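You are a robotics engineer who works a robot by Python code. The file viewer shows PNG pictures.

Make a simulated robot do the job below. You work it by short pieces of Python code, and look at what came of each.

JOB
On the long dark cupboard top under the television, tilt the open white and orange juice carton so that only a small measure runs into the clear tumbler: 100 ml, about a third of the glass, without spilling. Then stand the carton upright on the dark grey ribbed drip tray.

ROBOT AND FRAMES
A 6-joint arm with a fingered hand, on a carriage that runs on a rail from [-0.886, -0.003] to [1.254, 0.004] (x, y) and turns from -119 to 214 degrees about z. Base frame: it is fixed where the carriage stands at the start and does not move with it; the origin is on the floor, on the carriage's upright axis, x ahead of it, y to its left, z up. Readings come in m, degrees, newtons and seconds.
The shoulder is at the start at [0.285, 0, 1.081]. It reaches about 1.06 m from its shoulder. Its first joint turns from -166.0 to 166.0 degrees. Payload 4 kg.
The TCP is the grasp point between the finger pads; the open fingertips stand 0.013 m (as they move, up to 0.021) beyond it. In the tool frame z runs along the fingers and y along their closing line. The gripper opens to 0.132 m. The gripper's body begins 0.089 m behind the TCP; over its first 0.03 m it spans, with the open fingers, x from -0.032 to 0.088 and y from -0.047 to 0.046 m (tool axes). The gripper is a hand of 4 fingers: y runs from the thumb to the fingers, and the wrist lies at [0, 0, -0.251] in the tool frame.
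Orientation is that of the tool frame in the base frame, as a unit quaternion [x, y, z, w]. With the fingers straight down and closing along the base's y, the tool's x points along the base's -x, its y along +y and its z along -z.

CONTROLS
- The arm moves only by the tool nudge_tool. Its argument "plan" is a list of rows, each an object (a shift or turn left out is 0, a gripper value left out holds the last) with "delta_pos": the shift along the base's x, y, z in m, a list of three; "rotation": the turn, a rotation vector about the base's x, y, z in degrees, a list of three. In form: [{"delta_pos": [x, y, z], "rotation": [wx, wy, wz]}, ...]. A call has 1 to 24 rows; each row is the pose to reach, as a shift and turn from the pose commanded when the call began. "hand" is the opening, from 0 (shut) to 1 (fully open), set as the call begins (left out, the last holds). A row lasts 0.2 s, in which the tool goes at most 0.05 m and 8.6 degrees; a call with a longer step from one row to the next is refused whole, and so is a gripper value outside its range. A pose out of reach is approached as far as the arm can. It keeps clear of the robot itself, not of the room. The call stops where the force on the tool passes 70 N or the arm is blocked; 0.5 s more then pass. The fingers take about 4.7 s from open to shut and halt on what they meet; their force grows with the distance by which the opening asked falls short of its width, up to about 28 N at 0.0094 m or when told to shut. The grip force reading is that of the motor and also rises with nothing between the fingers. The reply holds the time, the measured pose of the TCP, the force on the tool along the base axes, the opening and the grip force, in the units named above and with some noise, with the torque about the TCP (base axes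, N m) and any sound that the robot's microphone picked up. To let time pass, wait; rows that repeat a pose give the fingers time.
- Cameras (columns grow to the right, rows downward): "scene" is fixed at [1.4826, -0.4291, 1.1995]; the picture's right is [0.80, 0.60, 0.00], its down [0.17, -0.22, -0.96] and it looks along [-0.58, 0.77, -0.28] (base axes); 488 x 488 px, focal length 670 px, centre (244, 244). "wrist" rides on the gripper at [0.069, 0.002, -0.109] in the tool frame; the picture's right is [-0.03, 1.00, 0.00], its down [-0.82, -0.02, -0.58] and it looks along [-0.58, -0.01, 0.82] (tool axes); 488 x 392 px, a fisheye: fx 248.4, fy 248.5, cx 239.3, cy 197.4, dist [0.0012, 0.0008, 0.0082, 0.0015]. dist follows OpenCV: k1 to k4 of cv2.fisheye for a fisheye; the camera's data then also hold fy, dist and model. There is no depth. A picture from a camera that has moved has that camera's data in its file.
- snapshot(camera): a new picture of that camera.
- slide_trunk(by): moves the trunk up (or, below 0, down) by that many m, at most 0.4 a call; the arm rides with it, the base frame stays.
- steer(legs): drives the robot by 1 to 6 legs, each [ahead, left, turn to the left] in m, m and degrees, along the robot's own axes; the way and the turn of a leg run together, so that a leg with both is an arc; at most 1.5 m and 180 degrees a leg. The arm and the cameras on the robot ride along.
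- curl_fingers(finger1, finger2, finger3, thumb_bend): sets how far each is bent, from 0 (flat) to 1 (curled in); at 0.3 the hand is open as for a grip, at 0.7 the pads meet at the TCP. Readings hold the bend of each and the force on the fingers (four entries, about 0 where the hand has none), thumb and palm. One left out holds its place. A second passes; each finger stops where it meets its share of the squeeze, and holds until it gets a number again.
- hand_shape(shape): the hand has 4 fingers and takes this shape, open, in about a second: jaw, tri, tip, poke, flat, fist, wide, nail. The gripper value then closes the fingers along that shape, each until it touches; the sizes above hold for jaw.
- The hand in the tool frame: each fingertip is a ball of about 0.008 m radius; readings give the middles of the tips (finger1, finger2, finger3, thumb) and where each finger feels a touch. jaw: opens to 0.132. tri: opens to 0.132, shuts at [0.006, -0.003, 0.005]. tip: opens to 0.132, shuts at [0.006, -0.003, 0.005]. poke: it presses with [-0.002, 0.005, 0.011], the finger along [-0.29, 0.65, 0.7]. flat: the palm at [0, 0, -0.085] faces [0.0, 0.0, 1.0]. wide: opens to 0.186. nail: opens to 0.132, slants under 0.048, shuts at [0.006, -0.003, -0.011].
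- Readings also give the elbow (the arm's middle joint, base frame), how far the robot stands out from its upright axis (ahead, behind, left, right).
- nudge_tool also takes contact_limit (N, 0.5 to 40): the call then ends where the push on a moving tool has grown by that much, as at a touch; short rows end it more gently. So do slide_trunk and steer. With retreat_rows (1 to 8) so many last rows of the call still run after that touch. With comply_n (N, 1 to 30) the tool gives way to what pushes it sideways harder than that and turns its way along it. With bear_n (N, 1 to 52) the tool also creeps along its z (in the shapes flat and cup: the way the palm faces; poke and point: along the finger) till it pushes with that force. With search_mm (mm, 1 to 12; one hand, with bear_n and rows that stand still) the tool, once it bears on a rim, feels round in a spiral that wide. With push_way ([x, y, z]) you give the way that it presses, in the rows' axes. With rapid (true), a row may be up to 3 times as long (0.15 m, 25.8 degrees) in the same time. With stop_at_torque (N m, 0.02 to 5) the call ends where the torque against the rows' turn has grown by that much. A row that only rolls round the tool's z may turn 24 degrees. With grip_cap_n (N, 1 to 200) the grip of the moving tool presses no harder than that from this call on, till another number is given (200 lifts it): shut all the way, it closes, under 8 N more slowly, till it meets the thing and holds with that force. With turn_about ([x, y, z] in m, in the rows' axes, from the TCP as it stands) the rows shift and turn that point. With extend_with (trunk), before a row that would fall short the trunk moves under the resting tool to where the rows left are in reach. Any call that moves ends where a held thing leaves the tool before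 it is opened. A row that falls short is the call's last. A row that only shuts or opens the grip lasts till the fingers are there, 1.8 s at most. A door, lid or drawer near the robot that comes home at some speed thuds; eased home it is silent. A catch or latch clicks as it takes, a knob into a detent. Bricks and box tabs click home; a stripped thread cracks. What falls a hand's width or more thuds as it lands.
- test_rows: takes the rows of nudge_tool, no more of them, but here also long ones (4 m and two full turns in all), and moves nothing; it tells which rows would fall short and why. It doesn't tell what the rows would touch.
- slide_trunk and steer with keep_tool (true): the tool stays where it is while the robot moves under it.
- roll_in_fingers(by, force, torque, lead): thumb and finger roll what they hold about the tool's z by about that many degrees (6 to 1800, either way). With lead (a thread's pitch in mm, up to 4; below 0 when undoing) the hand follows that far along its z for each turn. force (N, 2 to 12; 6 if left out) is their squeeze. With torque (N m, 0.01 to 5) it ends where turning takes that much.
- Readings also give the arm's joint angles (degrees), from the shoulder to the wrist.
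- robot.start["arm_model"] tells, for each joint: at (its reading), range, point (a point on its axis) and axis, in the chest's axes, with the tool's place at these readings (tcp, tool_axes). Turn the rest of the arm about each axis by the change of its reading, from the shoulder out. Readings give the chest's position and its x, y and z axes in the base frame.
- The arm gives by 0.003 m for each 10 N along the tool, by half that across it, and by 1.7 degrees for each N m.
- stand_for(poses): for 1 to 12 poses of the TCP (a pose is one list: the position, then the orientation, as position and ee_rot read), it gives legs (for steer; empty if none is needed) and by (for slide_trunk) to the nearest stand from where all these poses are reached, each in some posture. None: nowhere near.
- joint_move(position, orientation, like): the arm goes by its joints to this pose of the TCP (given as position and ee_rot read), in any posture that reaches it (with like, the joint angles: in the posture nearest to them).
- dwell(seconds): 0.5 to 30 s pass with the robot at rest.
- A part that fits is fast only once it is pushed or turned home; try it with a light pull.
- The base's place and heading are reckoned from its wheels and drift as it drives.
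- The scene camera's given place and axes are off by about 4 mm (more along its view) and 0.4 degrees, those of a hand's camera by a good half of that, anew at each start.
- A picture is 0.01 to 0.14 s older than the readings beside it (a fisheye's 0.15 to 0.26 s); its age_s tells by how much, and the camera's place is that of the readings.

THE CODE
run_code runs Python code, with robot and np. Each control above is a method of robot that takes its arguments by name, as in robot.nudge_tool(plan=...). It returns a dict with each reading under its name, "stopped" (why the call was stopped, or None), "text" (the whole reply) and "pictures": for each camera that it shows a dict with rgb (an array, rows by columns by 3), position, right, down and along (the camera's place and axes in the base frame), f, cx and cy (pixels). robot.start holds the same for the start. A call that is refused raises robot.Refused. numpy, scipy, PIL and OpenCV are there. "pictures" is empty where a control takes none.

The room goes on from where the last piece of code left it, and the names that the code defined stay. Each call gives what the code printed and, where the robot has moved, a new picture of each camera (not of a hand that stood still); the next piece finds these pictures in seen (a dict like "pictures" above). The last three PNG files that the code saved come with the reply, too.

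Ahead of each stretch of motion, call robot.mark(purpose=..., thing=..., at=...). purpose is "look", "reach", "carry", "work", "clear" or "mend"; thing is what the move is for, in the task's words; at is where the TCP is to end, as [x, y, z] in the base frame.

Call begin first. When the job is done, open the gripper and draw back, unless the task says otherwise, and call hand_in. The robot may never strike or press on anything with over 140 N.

Request:
begin()

```text
The code runs in /workdir/runs/start0.
t: 0.0
position: [0.7352, 0.137, 1.0149]
ee_rot: [0.001, 1.0, 0.0, 0.0]
wrist_force: [0.1, -0.7, -0.4]
wrist_torque: [0.0, -0.03, 0.0]
finger_gap: 0.1321
finger_force: 0.0
shape: jaw
bend: [0.3, 0.3, 0.3, 0.3]
finger forces: [0.1, 0.0, 0.1, 0.0, 0.0, 0.0]
fingertips: [[0.018, 0.0743, 0.0048], [-0.0184, 0.0739, 0.0045], [-0.0189, -0.0742, 0.0053], [0.018, -0.0736, 0.0043]]
joint angles: [-17.1, 16.3, 0.0, 113.6, 0.0, 50.1, -72.9]
elbow: [0.4336, 0.0488, 1.4751]
trunk travel left (down, up): [-0.397, 0.232]
robot x, y, heading: [0.0008, -0.0026, -0.1]
stands out: [1.485, 1.116, 0.301, 0.238]
chest position: [0.2851, 0.001, 1.0817]
chest axes: [[1.0, 0.0, 0.0], [0.0, 1.0, 0.0], [0.0, 0.0, 1.0]]
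at 0 s; pictures: scene, wrist
```

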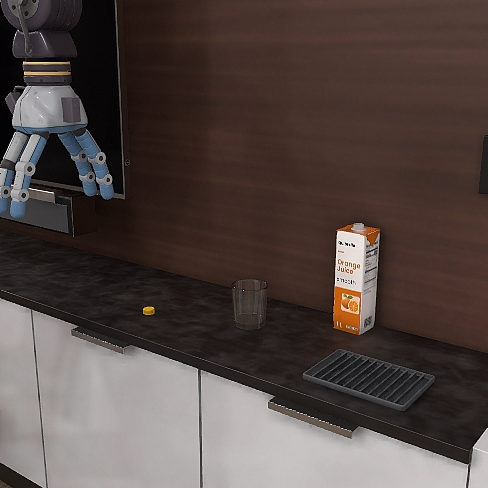

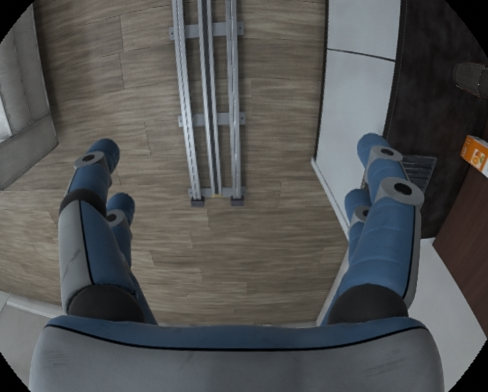

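```python
import json
from PIL import Image
s=robot.start
for k,v in s.items():
    if k=='pictures':
        for c,p in v.items():
            print(c,{kk:(vv if kk!='rgb' else vv.shape) for kk,vv in p.items()})
    else: print(k,v)
im=Image.fromarray(s['pictures']['scene']['rgb'])
im.resize((1464,1464),Image.LANCZOS).save('sc.png')
im.crop((220,200,460,440)).resize((1440,1440),Image.LANCZOS).save('sc2.png')
Image.fromarray(s['pictures']['wrist']['rgb']).resize((1464,1176),Image.LANCZOS).save('w.png')
print([m for m in dir(robot) if not m.startswith('_')])
```

```text
stopped None
text t: 0.0
position: [0.7352, 0.137, 1.0149]
ee_rot: [0.001, 1.0, 0.0, 0.0]
wrist_force: [0.1, -0.7, -0.4]
wrist_torque: [0.0, -0.03, 0.0]
finger_gap: 0.1321
finger_force: 0.0
shape: jaw
bend: [0.3, 0.3, 0.3, 0.3]
finger forces: [0.1, 0.0, 0.1, 0.0, 0.0, 0.0]
fingertips: [[0.018, 0.0743, 0.0048], [-0.0184, 0.0739, 0.0045], [-0.0189, -0.0742, 0.0053], [0.018, -0.0736, 0.0043]]
joint angles: [-17.1, 16.3, 0.0, 113.6, 0.0, 50.1, -72.9]
elbow: [0.4336, 0.0488, 1.4751]
trunk travel left (down, up): [-0.397, 0.232]
robot x, y, heading: [0.0008, -0.0026, -0.1]
stands out: [1.485, 1.116, 0.301, 0.238]
chest position: [0.2851, 0.001, 1.0817]
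chest axes: [[1.0, 0.0, 0.0], [0.0, 1.0, 0.0], [0.0, 0.0, 1.0]]
t 0.0
position [0.7352, 0.137, 1.0149]
ee_rot [0.001, 1.0, 0.0, 0.0]
wrist_force [0.1, -0.7, -0.4]
wrist_torque [0.0, -0.03, 0.0]
finger_gap 0.1321
finger_force 0.0
shape jaw
bend [0.3, 0.3, 0.3, 0.3]
finger forces [0.1, 0.0, 0.1, 0.0, 0.0, 0.0]
fingertips [[0.018, 0.0743, 0.0048], [-0.0184, 0.0739, 0.0045], [-0.0189, -0.0742, 0.0053], [0.018, -0.0736, 0.0043]]
joint angles [-17.1, 16.3, 0.0, 113.6, 0.0, 50.1, -72.9]
elbow [0.4336, 0.0488, 1.4751]
trunk travel left (down, up) [-0.397, 0.232]
robot x, y, heading [0.0008, -0.0026, -0.1]
stands out [1.485, 1.116, 0.301, 0.238]
chest position [0.2851, 0.001, 1.0817]
chest axes [[1.0, 0.0, 0.0], [0.0, 1.0, 0.0], [0.0, 0.0, 1.0]]
scene {'position': array([ 1.4826, -0.4291,  1.1995]), 'right': array([0.7982, 0.6024, 0.    ]), 'down': array([ 0.1659, -0.2199, -0.9613]), 'along': array([-0.5791,  0.7673, -0.2755]), 'f': 670.4, 'cx': 244.0, 'cy': 244.0, 'age_s': 0.05, 'rgb': (488, 488, 3)}
wrist {'position': array([0.6677, 0.1399, 1.1236]), 'right': array([ 0.0256,  0.9997, -0.002 ]), 'down': array([ 0.8157, -0.0198,  0.5781]), 'along': array([ 0.5779, -0.0163, -0.816 ]), 'f': 248.4, 'cx': 239.3, 'cy': 197.4, 'fy': 248.5, 'dist': array([0.0012, 0.0008, 0.0082, 0.0015]), 'model': 'fisheye', 'age_s': 0.18, 'rgb': (392, 488, 3)}
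arm_model {'at': [-17.06, 16.28, 0.0, 113.6, -0.01, 50.11, -72.94], 'range': [[-164.0, 164.0], [-84.0, 118.0], [0.0, 0.0], [2.0, 147.0], [-164.0, 164.0], [-115.0, 115.0], [-172.0, 172.0]], 'point': [[0.0, 0.0, -0.1625], [0.0, 0.0, 0.0], [0.0341, 0.0105, 0.1221], [0.1504, 0.0462, 0.3958], [0.2632, 0.0808, 0.3494], [0.4508, 0.1383, 0.1854], [0.4508, 0.1383, 0.1154]], 'axis': [[0.0, 0.0, -1.0], [-0.2934, 0.956, 0.0], [0.0, 0.0, 0.0], [-0.2934, 0.956, 0.0], [0.7336, 0.2251, -0.6412], [-0.2934, 0.956, -0.0001], [0.0001, -0.0001, -1.0]], 'slides': [False, False, False, False, False, False, False], 'tcp': [0.4508, 0.1383, -0.0659], 'tool_axes': [[-1.0, -0.0001, -0.0001], [-0.0001, 1.0, -0.0001], [0.0001, -0.0001, -1.0]]}
['Refused', 'start']
at 0 s; pictures: sc.png, sc2.png, w.png
```

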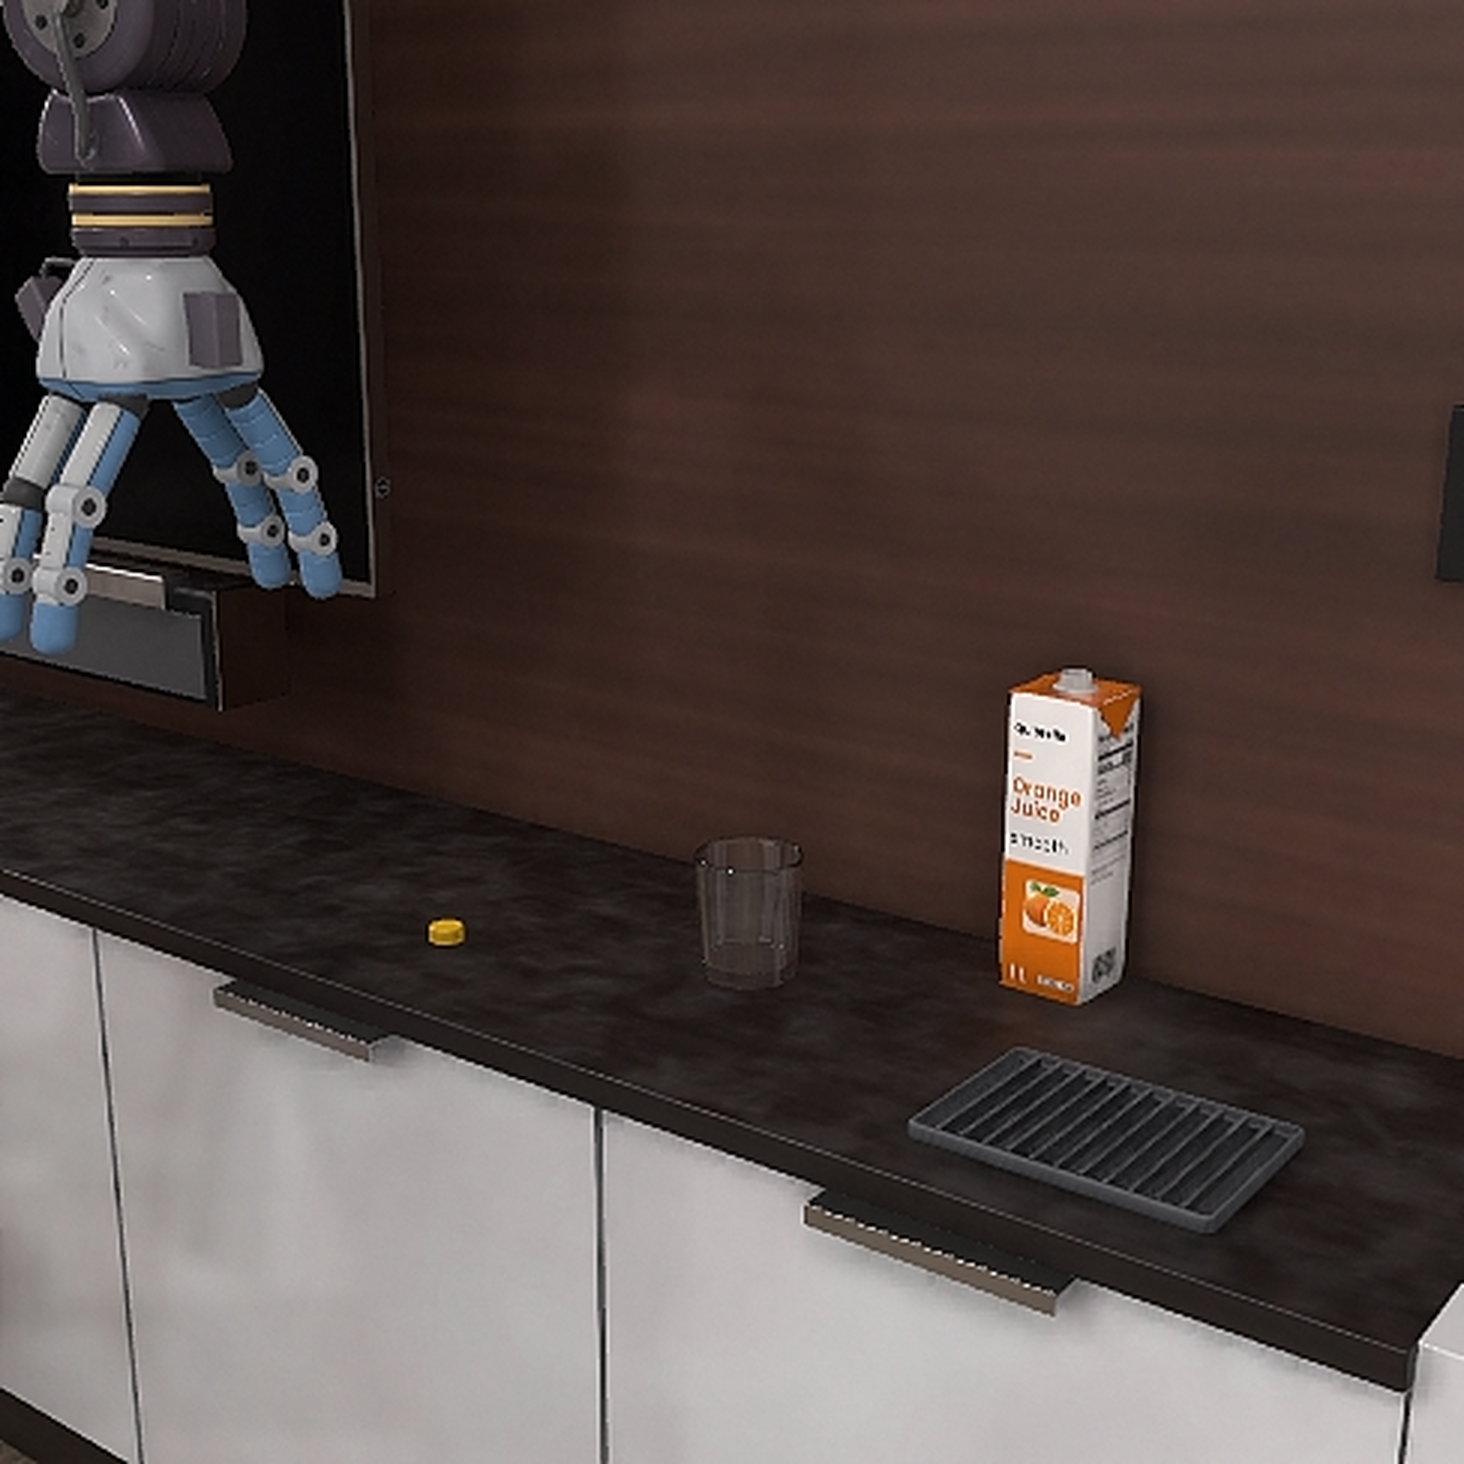

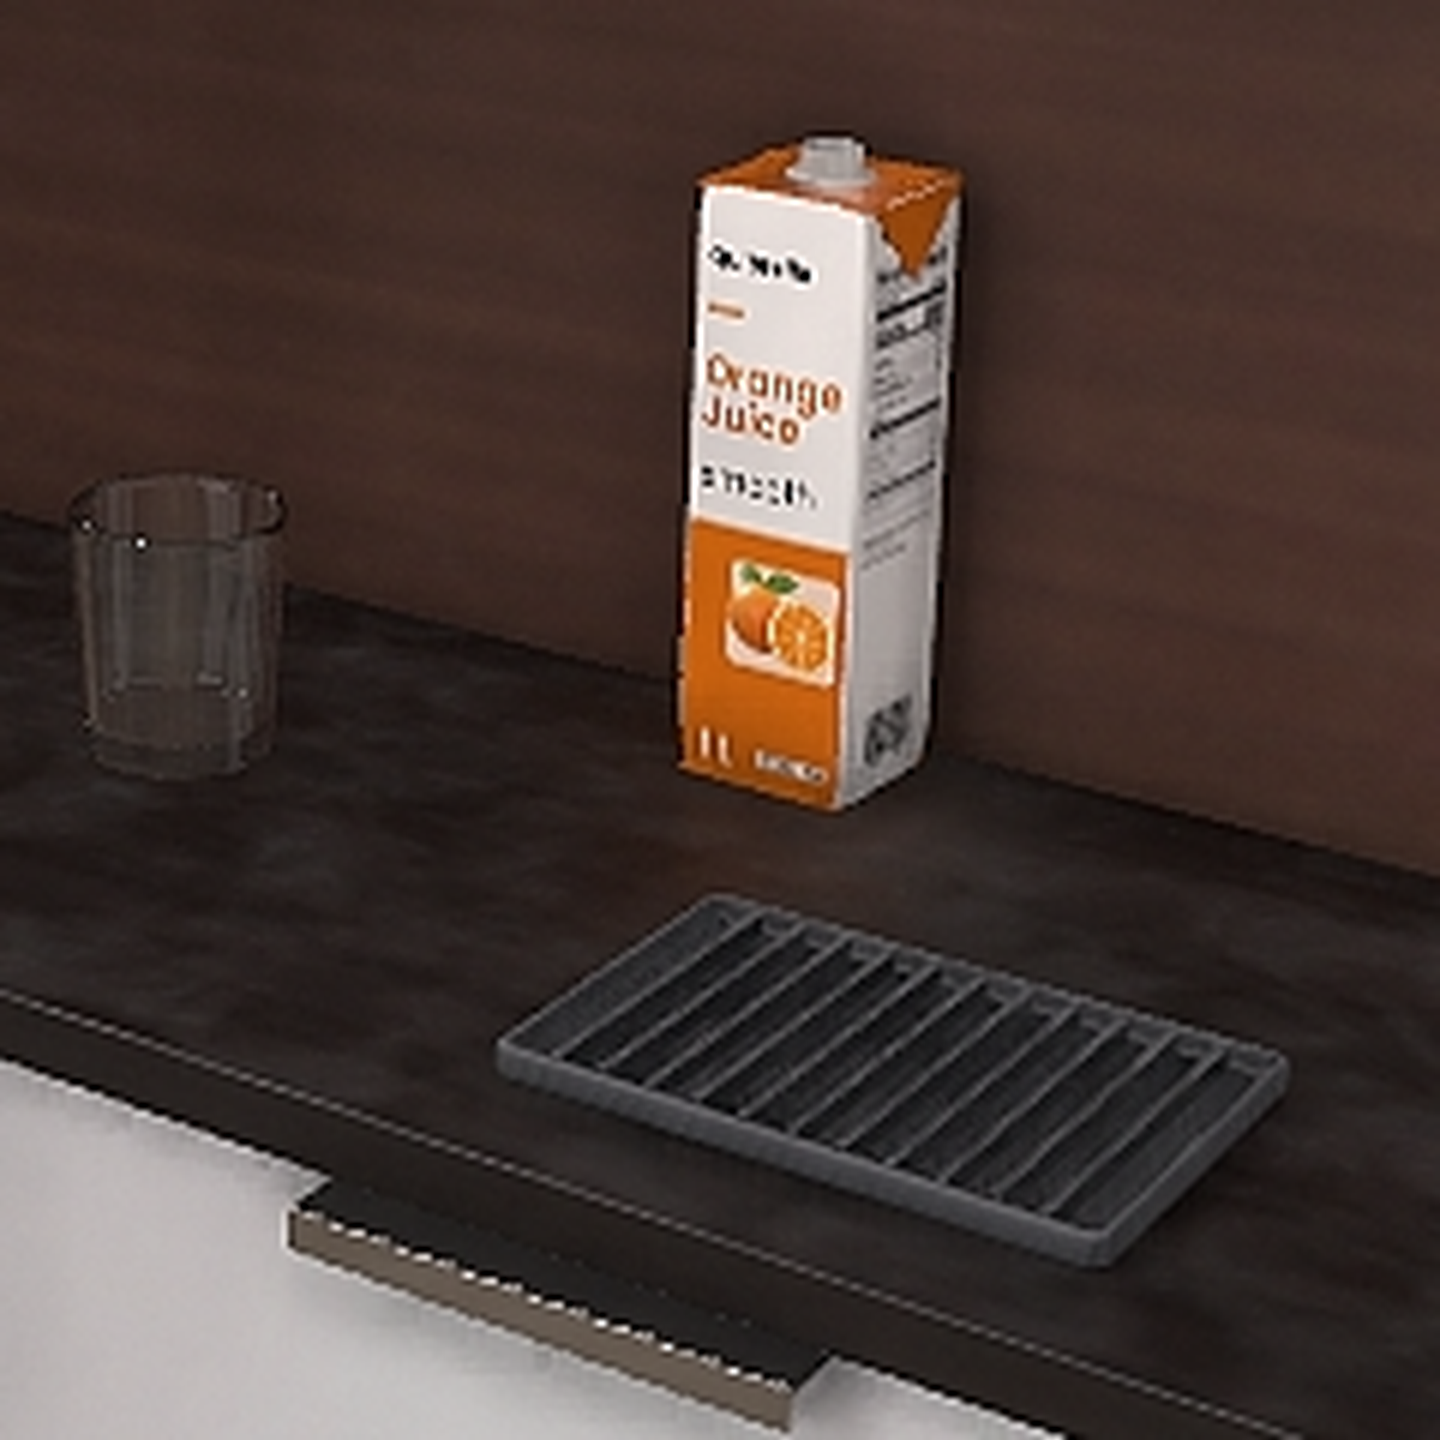

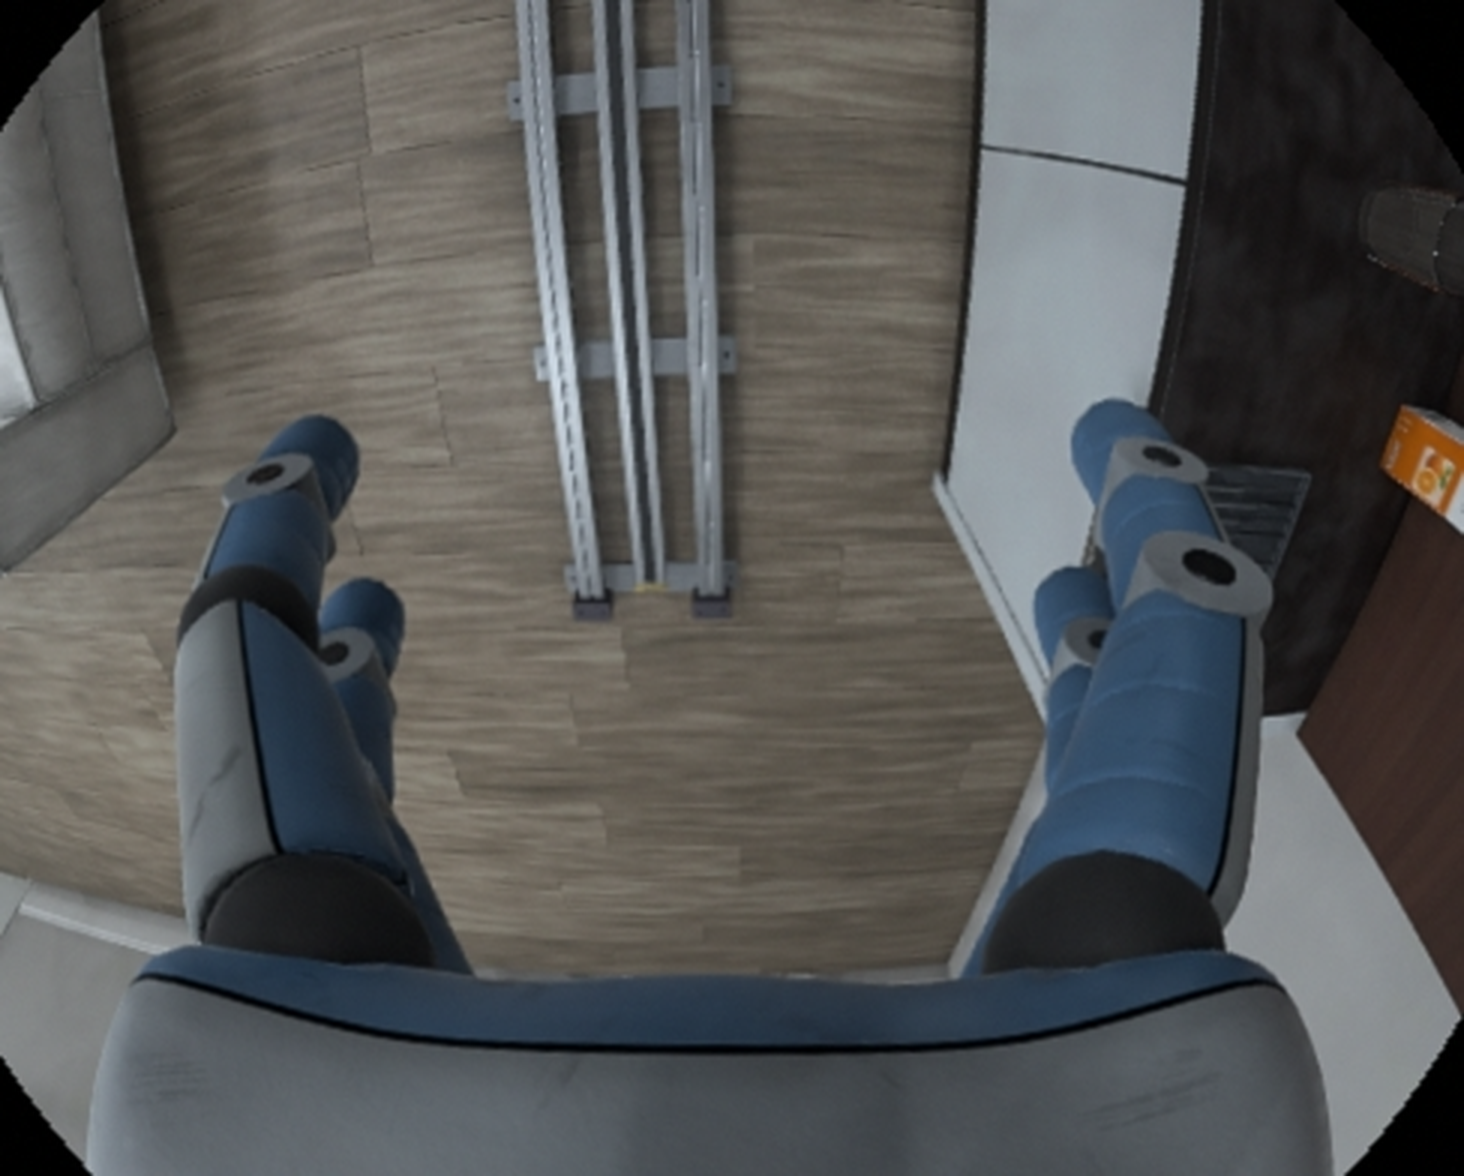

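```python
import cv2
from scipy.spatial.transform import Rotation as Rot
np.set_printoptions(precision=4,suppress=True,linewidth=160)
def camR(c): return np.array([c['right'],c['down'],c['along']]).T
def ray(c,u,v):
    if c.get('model')=='fisheye':
        K=np.array([[c['f'],0,c['cx']],[0,c['fy'],c['cy']],[0,0,1.]])
        xd=(u-c['cx'])/c['f']; yd=(v-c['cy'])/c['fy']; td=np.hypot(xd,yd); th=td; k=c['dist']
        for i in range(30):
            th=td/(1+k[0]*th**2+k[1]*th**4+k[2]*th**6+k[3]*th**8)
        d=np.array([np.sin(th)*xd/td,np.sin(th)*yd/td,np.cos(th)])
    else:
        d=np.array([(u-c['cx'])/c['f'],(v-c['cy'])/c['f'],1.])
    d=camR(c)@d
    return np.array(c['position']),d/np.linalg.norm(d)
def proj(c,P):
    P=np.atleast_2d(P); q=(P-c['position'])@camR(c)
    if c.get('model')=='fisheye':
        r=np.hypot(q[:,0],q[:,1]); th=np.arctan2(r,q[:,2]);k=c['dist']
        td=th*(1+k[0]*th**2+k[1]*th**4+k[2]*th**6+k[3]*th**8)
        return np.c_[c['cx']+c['f']*td*q[:,0]/r,c['cy']+c['fy']*td*q[:,1]/r]
    return np.c_[c['cx']+c['f']*q[:,0]/q[:,2],c['cy']+c['f']*q[:,1]/q[:,2]]
def tri(*rs):
    A=np.zeros((3,3));b=np.zeros(3)
    for o,d in rs:
        M=np.eye(3)-np.outer(d,d);A+=M;b+=M@o
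    P=np.linalg.solve(A,b)
    return P,[float(np.linalg.norm(np.cross(P-o,d))) for o,d in rs]
def onz(c,u,v,z):
    o,d=ray(c,u,v);return o+d*(z-o[2])/d[2]
def snap(cam,n=6):
    ps=[robot.snapshot(camera=cam)['pictures'][cam] for i in range(n)]
    c=dict(ps[-1]); c['rgb']=np.mean([p['rgb'].astype(float) for p in ps],0)
    for k in ['position','right','down','along']: c[k]=np.mean([p[k] for p in ps],0)
    return c
from PIL import ImageDraw
def crop(c,box,name,sc=None,gam=1.0,pts=None,lines=None,grid=10):
    x0,y0,x1,y1=box
    if sc is None: sc=int(1300/max(x1-x0,y1-y0))
    a=(np.clip(np.asarray(c['rgb'],float)/255,0,1)**gam*255).astype(np.uint8)
    im=Image.fromarray(a).crop(box).resize(((x1-x0)*sc,(y1-y0)*sc),Image.BICUBIC)
    d=ImageDraw.Draw(im)
    T=lambda u,v:((u-x0+.5)*sc,(v-y0+.5)*sc)   # pixel centres at integer coords
    if grid:
        for u in range((x0//grid+1)*grid,x1,grid):
            X=T(u,0)[0]; d.line([X,0,X,8],fill=(0,255,0)); d.text((X+2,8),str(u),fill=(0,255,0))
            for v in range((y0//grid+1)*grid,y1,grid):
                X,Y=T(u,v); d.rectangle([X-.5,Y-.5,X+.5,Y+.5],fill=(0,255,0))
        for v in range((y0//grid+1)*grid,y1,grid):
            Y=T(0,v)[1]; d.line([0,Y,8,Y],fill=(0,255,0)); d.text((10,Y-5),str(v),fill=(0,255,0))
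    for L in (lines or []):
        d.line([T(*p) for p in L],fill=(0,255,255),width=1)
    if pts is not None:
        for p in pts:
            X,Y=T(*p); d.ellipse([X-3,Y-3,X+3,Y+3],outline=(255,0,255))
    im.save(name)
S0=snap('scene',10); W0=snap('wrist',10)
print(W0['position'])
crop(S0,(315,210,395,345),'a.png',gam=.8)
crop(S0,(215,268,285,338),'b.png',gam=.6)
crop(W0,(388,45,488,195),'c.png',gam=.6)
```

```text
[0.6677 0.1399 1.1236]
at 0 s; pictures: a.png, b.png, c.png
```

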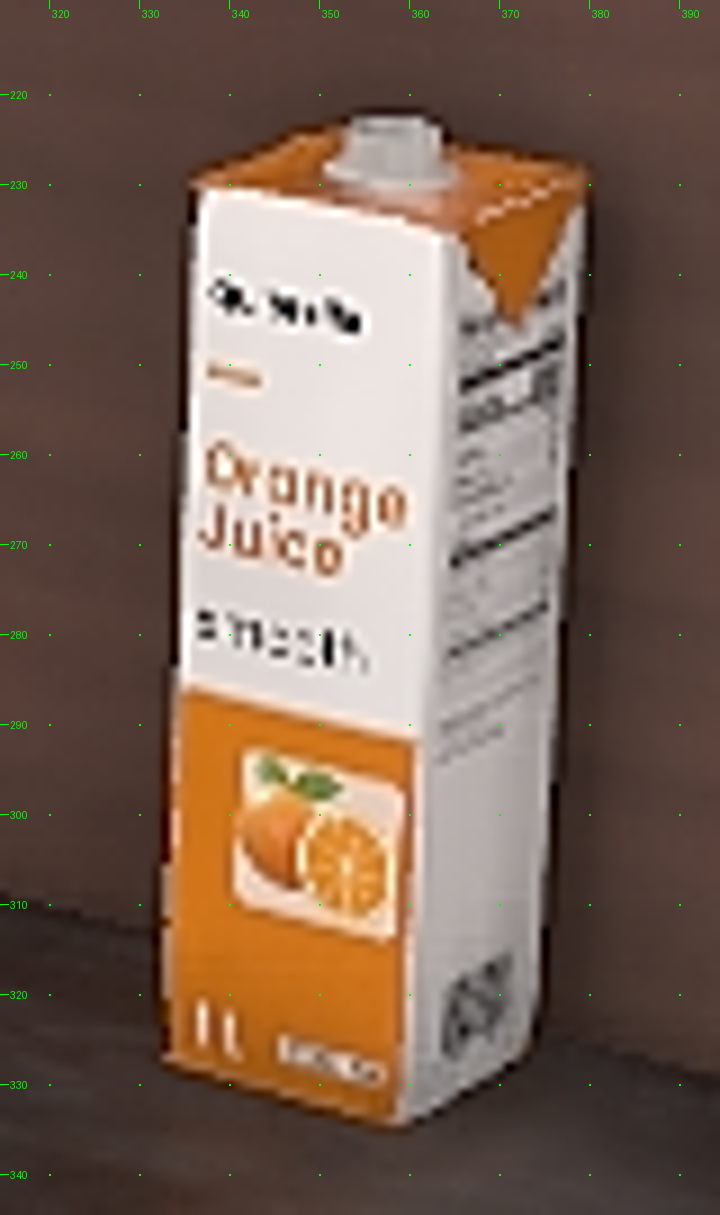

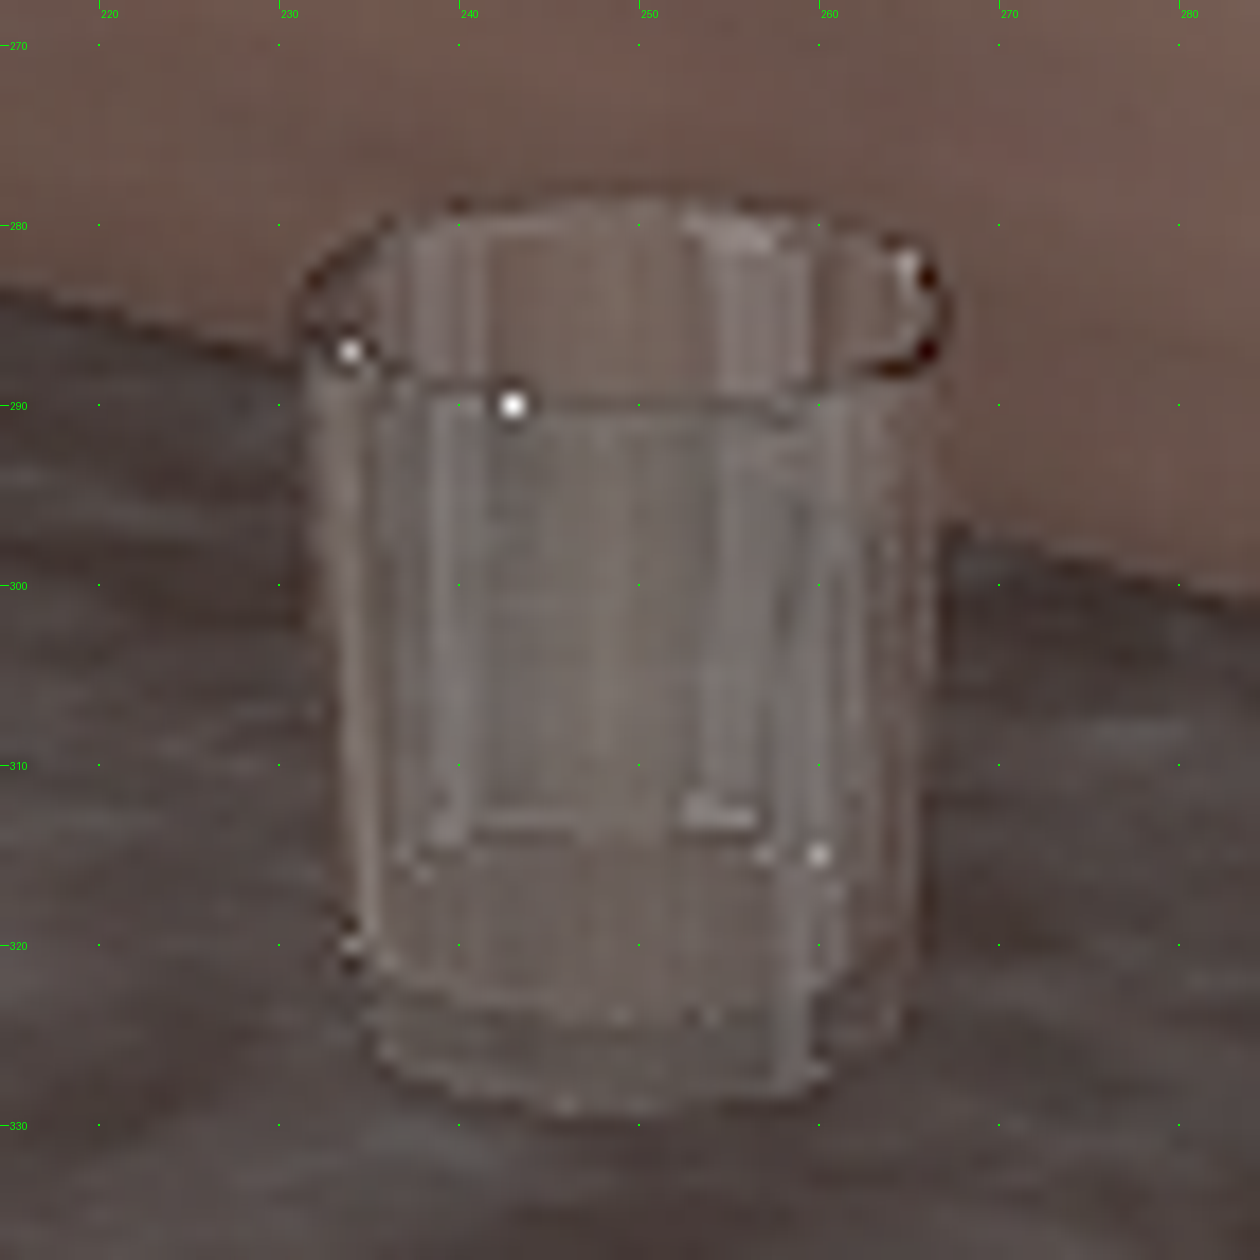

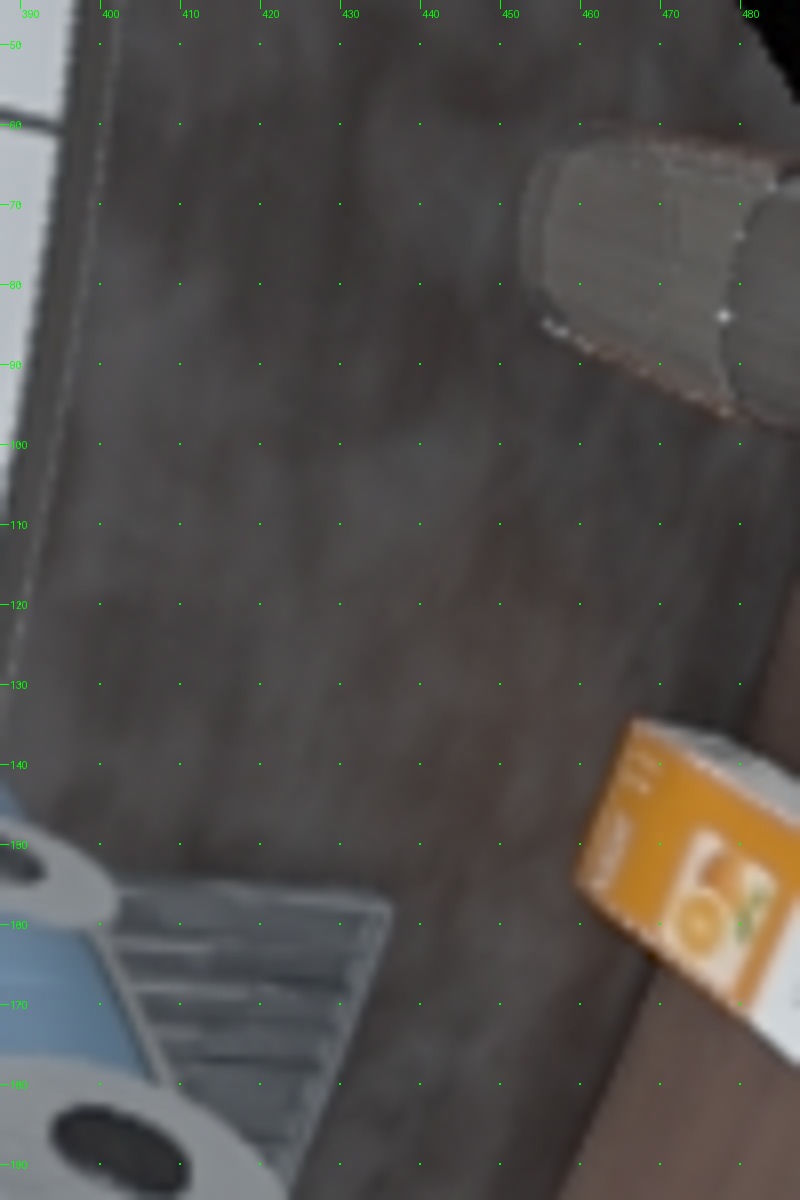

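```python
prs={'cartFL':((332.5,327.5),(466.5,134.3)),'cartFR':((359,335),(459.3,155)),'orangeR':((360.5,292),(481,172)),'slice':((353,305.5),(475,160)),
'tray far left':((338.5,349),(436.5,157.3)),'door gap top':((199.3,369.5),(395,60.8)),'glassbase':((249,323),(460,74))}
for k,(a,b) in prs.items(): print(k,tri(ray(S0,*a),ray(W0,*b)))
r=robot.start
Rt=Rot.from_quat(r['ee_rot']); tips=Rt.apply(r['fingertips'])+r['position']
print(proj(S0,tips))
crop(S0,(0,120,130,230),'a.png',pts=proj(S0,tips))
crop(S0,(295,335,445,425),'b.png',gam=.7)
```

```text
cartFL (array([0.8182, 0.7755, 0.6214]), [0.002796459952682328, 0.0027964599526822307])
cartFR (array([0.8842, 0.7732, 0.6223]), [0.003150447617523914, 0.0031504476175241835])
orangeR (array([0.8835, 0.7712, 0.7204]), [0.00347478325316196, 0.003474783253161839])
slice (array([0.8669, 0.7723, 0.6854]), [0.002791313496517537, 0.002791313496517596])
tray far left (array([0.8938, 0.6667, 0.6313]), [0.0026155301158587605, 0.002615530115858731])
door gap top (array([0.672 , 0.4966, 0.5856]), [0.0006988882240901945, 0.0006988882240902717])
glassbase (array([0.6611, 0.6806, 0.6236]), [0.0025067762732918415, 0.0025067762732921494])
[[ 91.1164 185.7634]
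 [107.6889 188.5308]
 [ 19.4197 207.4036]
 [  2.6787 202.7582]]
at 0 s; pictures: a.png, b.png
```

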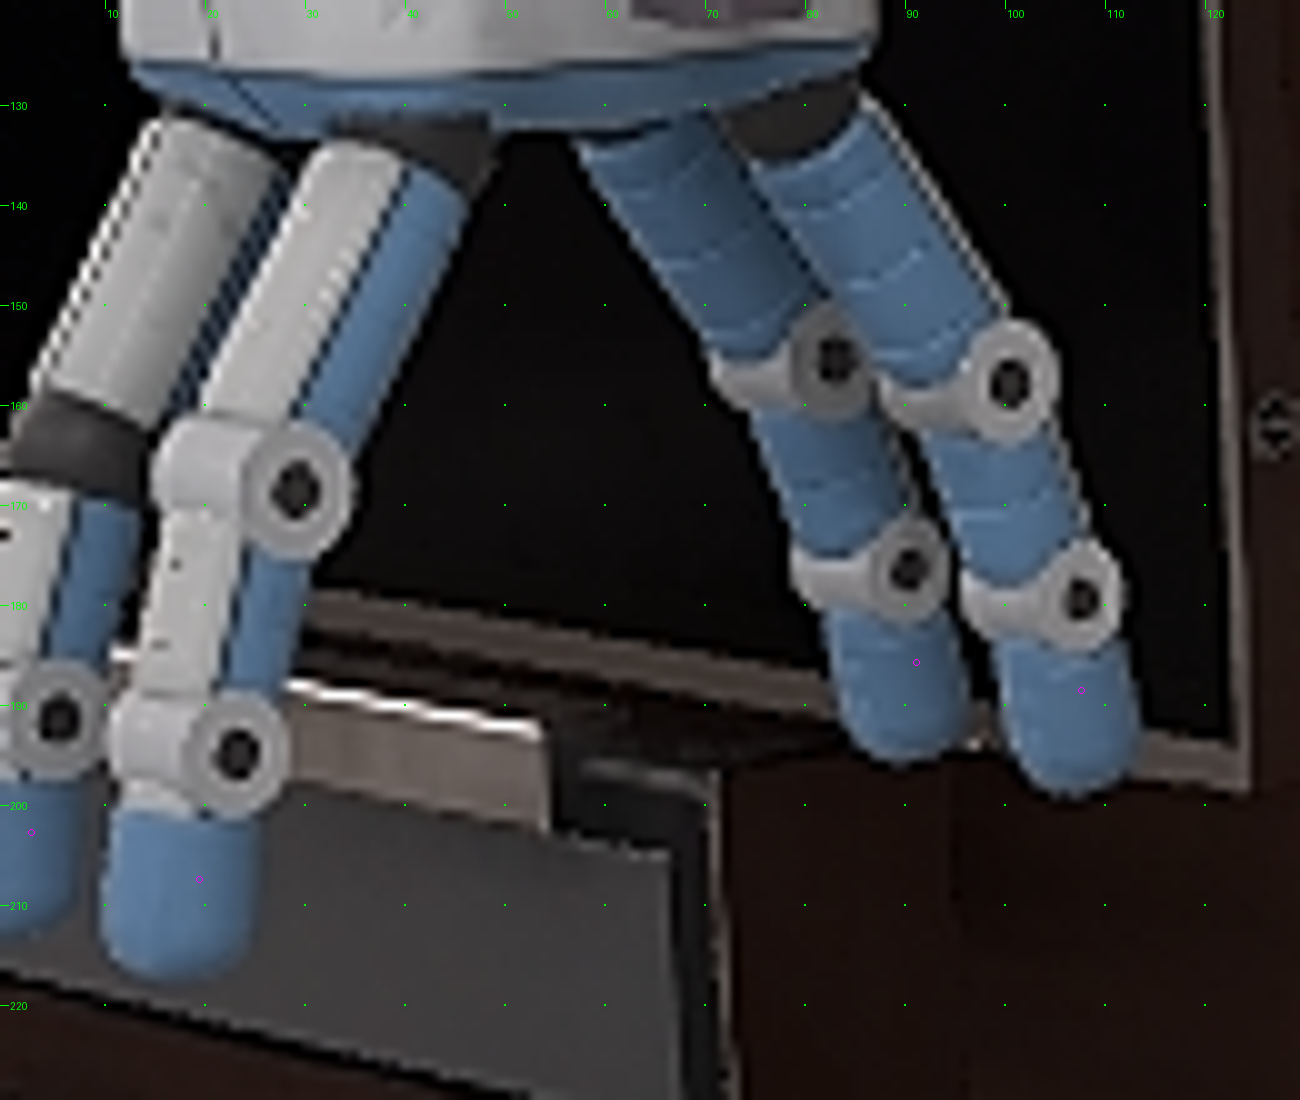

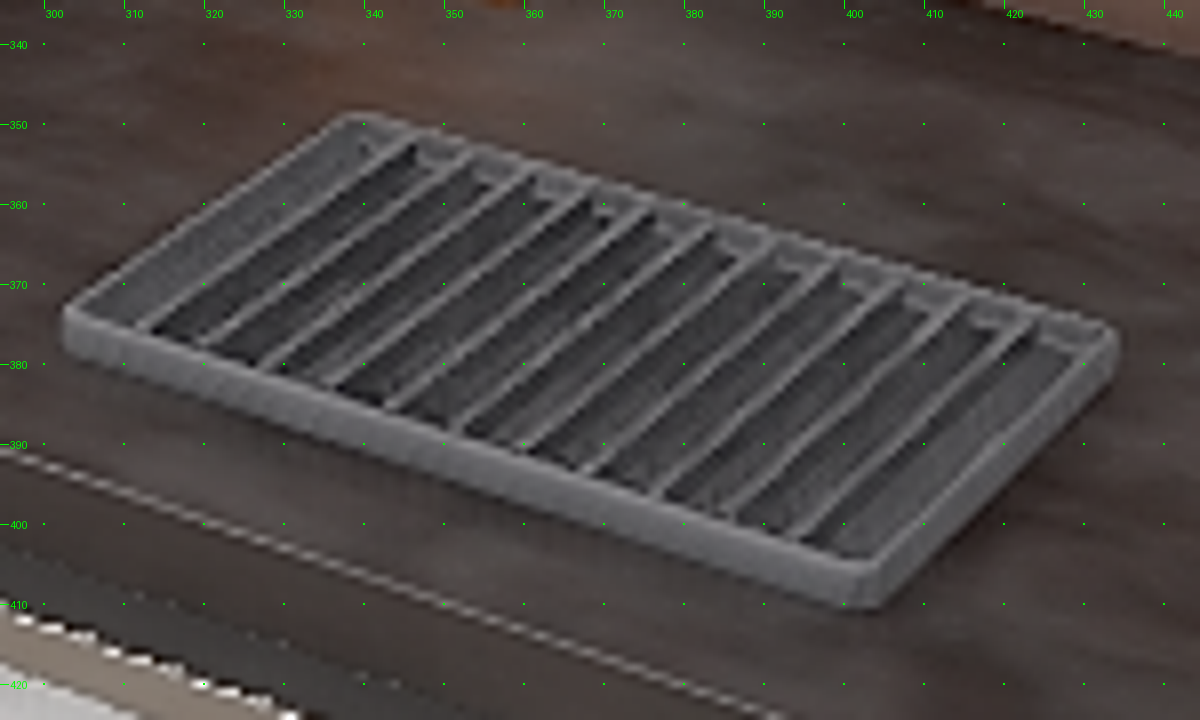

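```python
def fixS(c):
    c=dict(c); c['cx']=244-1.7; c['cy']=244+3.3; return c
S=fixS(S0)
for k,(a,b) in prs.items(): print(k,tri(ray(S,*a),ray(W0,*b)))
for Z in (0.62,0.63):
    print('Z',Z)
    for k,p in {'FL':(332.3,327.7),'FR':(359,335),'BR':(373.7,326),'glass':(249,323.3),'cap':(148.5,312),'wall1':(215,283.5),'wall2':(440,341),'edge1':(300,392),'edge2':(390,424)}.items(): print(k,onz(S,*p,Z))
    for k,p in {'t1':(338.5,348),'t2':(435.5,376),'t3':(403,406),'t4':(301,373.5)}.items(): print(k,onz(S,*p,Z+.011))
    for k,p,b in [('topFL',(335.5,229.5),(332.3,327.7)),('topFR',(364.5,234.5),(359,335)),('topBR',(380,228.5),(373.7,326)),('glassrim',(249,284.5),(249,323.3))]:
        print(k,tri(ray(S,*p),(onz(S,*b,Z),np.array([0,0,1.]))))
```

```text
cartFL (array([0.8192, 0.7765, 0.6255]), [0.0012318626172129561, 0.0012318626172130001])
cartFR (array([0.8851, 0.7744, 0.6261]), [0.0007794398035909075, 0.0007794398035911377])
orangeR (array([0.8844, 0.7729, 0.7238]), [0.00039981948470226654, 0.0003998194847020979])
slice (array([0.8678, 0.7737, 0.689 ]), [0.0011341527476482413, 0.0011341527476483417])
tray far left (array([0.8945, 0.6677, 0.6351]), [0.0010349792711333782, 0.0010349792711333752])
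door gap top (array([0.6735, 0.4961, 0.5914]), [0.00254021007595247, 0.0025402100759524394])
glassbase (array([0.6626, 0.6804, 0.6288]), [0.0014396391758959707, 0.0014396391758963792])
Z 0.62
FL [0.8123 0.7895 0.62  ]
FR [0.8783 0.7889 0.62  ]
BR [0.881  0.8535 0.62  ]
glass [0.6501 0.6989 0.62  ]
cap [0.4208 0.6123 0.62  ]
wall1 [0.4159 0.8646 0.62  ]
wall2 [1.0294 0.8635 0.62  ]
edge1 [0.9132 0.4968 0.62  ]
edge2 [1.0887 0.4936 0.62  ]
t1 [0.8874 0.6821 0.631 ]
t2 [1.0906 0.6815 0.631 ]
t3 [1.0888 0.5424 0.631 ]
t4 [0.8873 0.5407 0.631 ]
topFL (array([0.8116, 0.7892, 0.8442]), [0.0007416401833435079, 0.0007416401833432831])
topFR (array([0.8785, 0.7891, 0.844 ]), [0.0003009746890376491, 0.00030097468903784433])
topBR (array([0.8816, 0.8538, 0.844 ]), [0.0006664267717426607, 0.0006664267717425617])
glassrim (array([0.65  , 0.6988, 0.7122]), [0.00012465964310499084, 0.00012465964310501615])
Z 0.63
FL [0.8238 0.7685 0.63  ]
FR [0.8887 0.7679 0.63  ]
BR [0.8914 0.8314 0.63  ]
glass [0.6645 0.6794 0.63  ]
cap [0.4391 0.5943 0.63  ]
wall1 [0.4343 0.8422 0.63  ]
wall2 [1.0372 0.8412 0.63  ]
edge1 [0.923  0.4808 0.63  ]
edge2 [1.0955 0.4776 0.63  ]
t1 [0.8978 0.6625 0.641 ]
t2 [1.0975 0.6619 0.641 ]
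t3 [1.0957 0.5253 0.641 ]
t4 [0.8978 0.5236 0.641 ]
topFL (array([0.8232, 0.7682, 0.8503]), [0.0007288422509303594, 0.0007288422509301804])
topFR (array([0.889 , 0.7681, 0.8502]), [0.00029578099293707305, 0.00029578099293700117])
topBR (array([0.892 , 0.8317, 0.8502]), [0.0006549267411688781, 0.0006549267411689582])
glassrim (array([0.6644, 0.6794, 0.7206]), [0.00012250848446640768, 0.00012250848446651922])
at 0 s; pictures: none, as the robot has not moved
```

```python
from scipy.optimize import least_squares
AM=robot.start['arm_model']
def fk(q,full=False):
    R=np.eye(3);t=np.zeros(3);pts=[]
    for i in range(7):
        a=np.array(AM['axis'][i]);p=np.array(AM['point'][i]);pts.append(R@p+t)
        if np.linalg.norm(a)<.1: continue
        Ri=Rot.from_rotvec(a/np.linalg.norm(a)*np.radians(q[i]-AM['at'][i])).as_matrix()
        t=t+R@(p-Ri@p);R=R@Ri
    P=R@AM['tcp']+t;M=R@np.array(AM['tool_axes']).T
    return (P,M,pts) if full else (P,M)
def ik(P,M,chest,q0):
    def f(x):
        q=np.insert(x,2,0);p,m=fk(q)
        return np.r_[(p+chest-P)*5,Rot.from_matrix(m@M.T).as_rotvec()]
    r=least_squares(f,np.delete(q0,2));return np.insert(r.x,2,0),np.abs(r.fun).max()
Mup=np.array([[0,0,1],[1,0,0],[0,1,0.]]).T
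Ry=lambda a:Rot.from_euler('y',a,degrees=True).as_matrix()
Rz=lambda a:Rot.from_euler('z',a,degrees=True).as_matrix()
Rx=lambda a:Rot.from_euler('x',a,degrees=True).as_matrix()
for cx,cz in [(0.45,1.08),(0.6,1.08),(0.75,1.08),(0.9,1.08),(0.75,0.9),(0.9,0.9),(0.75,0.8),(0.9,0.8)]:
    ch=np.array([cx,0,cz]);print(ch)
    q=np.array([-80,70,0,90,0,-60,90.])
    for n,P,M in [('pre',[.852,.66,.74],Mup),('grasp',[.852,.808,.736],Mup),('p0',[.53,.687,.78],Mup),('p60',[.53,.687,.76],Ry(60)@Mup),('p100',[.52,.687,.79],Ry(100)@Mup),('tray',[.995,.6,.75],Mup)]:
        q,e=ik(np.array(P),M,ch,q);print('  ',n,q.round(0),round(e,3))
r=robot.snapshot(camera='scene');print(r['text'],r.keys())
```

```text
[0.45 0.   1.08]
   pre [-45.  83.   0.  80. -46. -78. 102.] 0.0
   grasp [-54.  95.   0.  46. -43. -59. 115.] 0.0
   p0 [-80.  74.   0. 108. -10. -92.  90.] 0.0
   p60 [-80.  77.   0. 106. -10. -93. 149.] 0.0
   p100 [-81.  73.   0. 110.  -9. -92. 190.] 0.0
   tray [-33.  88.   0.  62. -61. -74. 116.] 0.0
[0.6  0.   1.08]
   pre [-58.  80.   0.  98. -32. -88.  91.] 0.0
   grasp [-66.  87.   0.  70. -26. -69. 100.] 0.0
   p0 [-99.  74.   0. 109.   9. -93.  90.] 0.0
   p60 [-99.  77.   0. 106.   9. -93. 151.] 0.0
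   p100 [-100.   73.    0.  109.   10.  -92.  190.] 0.0
   tray [-41.  80.   0.  90. -49. -84.  97.] 0.0
[0.75 0.   1.08]
   pre [-76.  79.   0. 107. -14. -96.  88.] 0.0
   grasp [-80.  84.   0.  81. -11. -75.  93.] 0.0
   p0 [-117.   75.    0.  101.   27.  -86.   88.] 0.0
   p60 [-117.   78.    0.   99.   27.  -87.  148.] 0.0
   p100 [-118.   74.    0.  101.   28.  -85.  188.] 0.0
   tray [-55.  78.   0. 108. -35. -95.  87.] 0.0
[0.9  0.   1.08]
   pre [-97.  79.   0. 109.   7. -98.  91.] 0.0
   grasp [-95.  83.   0.  82.   5. -76.  89.] 0.0
   p0 [-130.   78.    0.   85.   42.  -77.   79.] 0.0
   p60 [-130.   81.    0.   82.   42.  -77.  139.] 0.0
   p100 [-131.   77.    0.   85.   43.  -76.  178.] 0.0
   tray [ -75.   79.    0.  117.  -16. -105.   86.] 0.0
[0.75 0.   0.9 ]
   pre [-76.  54.   0. 124. -14. -88.  90.] 0.0
   grasp [-80.  61.   0.  97. -11. -69.  94.] 0.0
   p0 [-117.   51.    0.  114.   28.  -77.   83.] 0.0
   p60 [-117.   54.    0.  113.   27.  -79.  144.] 0.0
   p100 [-118.   50.    0.  114.   29.  -76.  182.] 0.0
   tray [-55.  53.   0. 123. -35. -87.  92.] 0.0
[0.9 0.  0.9]
   pre [-97.  54.   0. 125.   7. -89.  90.] 0.0
   grasp [-95.  61.   0.  99.   5. -69.  88.] 0.0
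   p0 [-130.   56.    0.   98.   43.  -71.   73.] 0.0
   p60 [-130.   58.    0.   98.   43.  -72.  134.] 0.0
   p100 [-131.   56.    0.   98.   44.  -70.  172.] 0.0
   tray [-75.  52.   0. 134. -15. -96.  88.] 0.0
[0.75 0.   0.8 ]
   pre [-76.  40.   0. 128. -14. -78.  93.] 0.0
   grasp [-80.  49.   0. 101. -12. -61.  96.] 0.0
   p0 [-117.   39.    0.  117.   29.  -68.   78.] 0.0
   p60 [-117.   41.    0.  117.   29.  -70.  140.] 0.0
   p100 [-118.   38.    0.  116.   30.  -67.  177.] 0.0
   tray [-55.  39.   0. 127. -36. -79.  98.] 0.0
[0.9 0.  0.8]
   pre [-97.  40.   0. 130.   7. -79.  89.] 0.0
   grasp [-95.  49.   0. 103.   6. -62.  87.] 0.0
   p0 [-130.   45.    0.  101.   46.  -65.   67.] 0.0
   p60 [-130.   47.    0.  101.   45.  -66.  128.] 0.0
   p100 [-131.   45.    0.  100.   47.  -64.  165.] 0.0
   tray [-75.  36.   0. 138. -15. -84.  92.] 0.0
taken dict_keys(['stopped', 'text', 'taken', 'pictures'])
at 0 s; pictures: none, as the robot has not moved
```

```python
Mdn=np.array([[0,0,-1],[-1,0,0],[0,1,0.]]).T
print(np.linalg.det(Mdn))
ch=np.array([.615,0,1.081]);q=np.array([-80,70,0,90,0,-60,-90.])
for n,P,M in [('pre',[.852,.66,.745],Mdn),('grasp',[.852,.808,.745],Mdn),('p0',[.53,.687,.78],Mdn),('p60',[.53,.687,.76],Ry(60)@Mdn),('p100',[.52,.687,.79],Ry(100)@Mdn),('tray',[.995,.6,.755],Mdn)]:
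    q,e=ik(np.array(P),M,ch,q);print('  ',n,q.round(0),round(e,3))
r=robot.start;Rt=Rot.from_quat(r['ee_rot']);T=lambda p:Rt.apply(p)+r['position']
L=[proj(S,T([[x,-.02,-.089],[x,-.02,-.25]])) for x in (.069,.088,.11)]
crop(S,(0,0,110,140),'a.png',gam=.6,pts=proj(S,T([[.069,.002,-.109],[0,0,-.251]])),lines=L)
```

```text
1.0
   pre [-60.  79.   0.  99. -30. -89. -89.] 0.0
   grasp [-67.  85.   0.  73. -25. -70. -81.] 0.0
   p0 [-101.   74.    0.  108.   11.  -92.  -90.] 0.0
   p60 [-101.   77.    0.  106.   11.  -93.  -29.] 0.0
   p100 [-102.   73.    0.  109.   12.  -92.   10.] 0.0
   tray [-43.  79.   0.  93. -48. -85. -84.] 0.0
at 0 s; pictures: a.png
```

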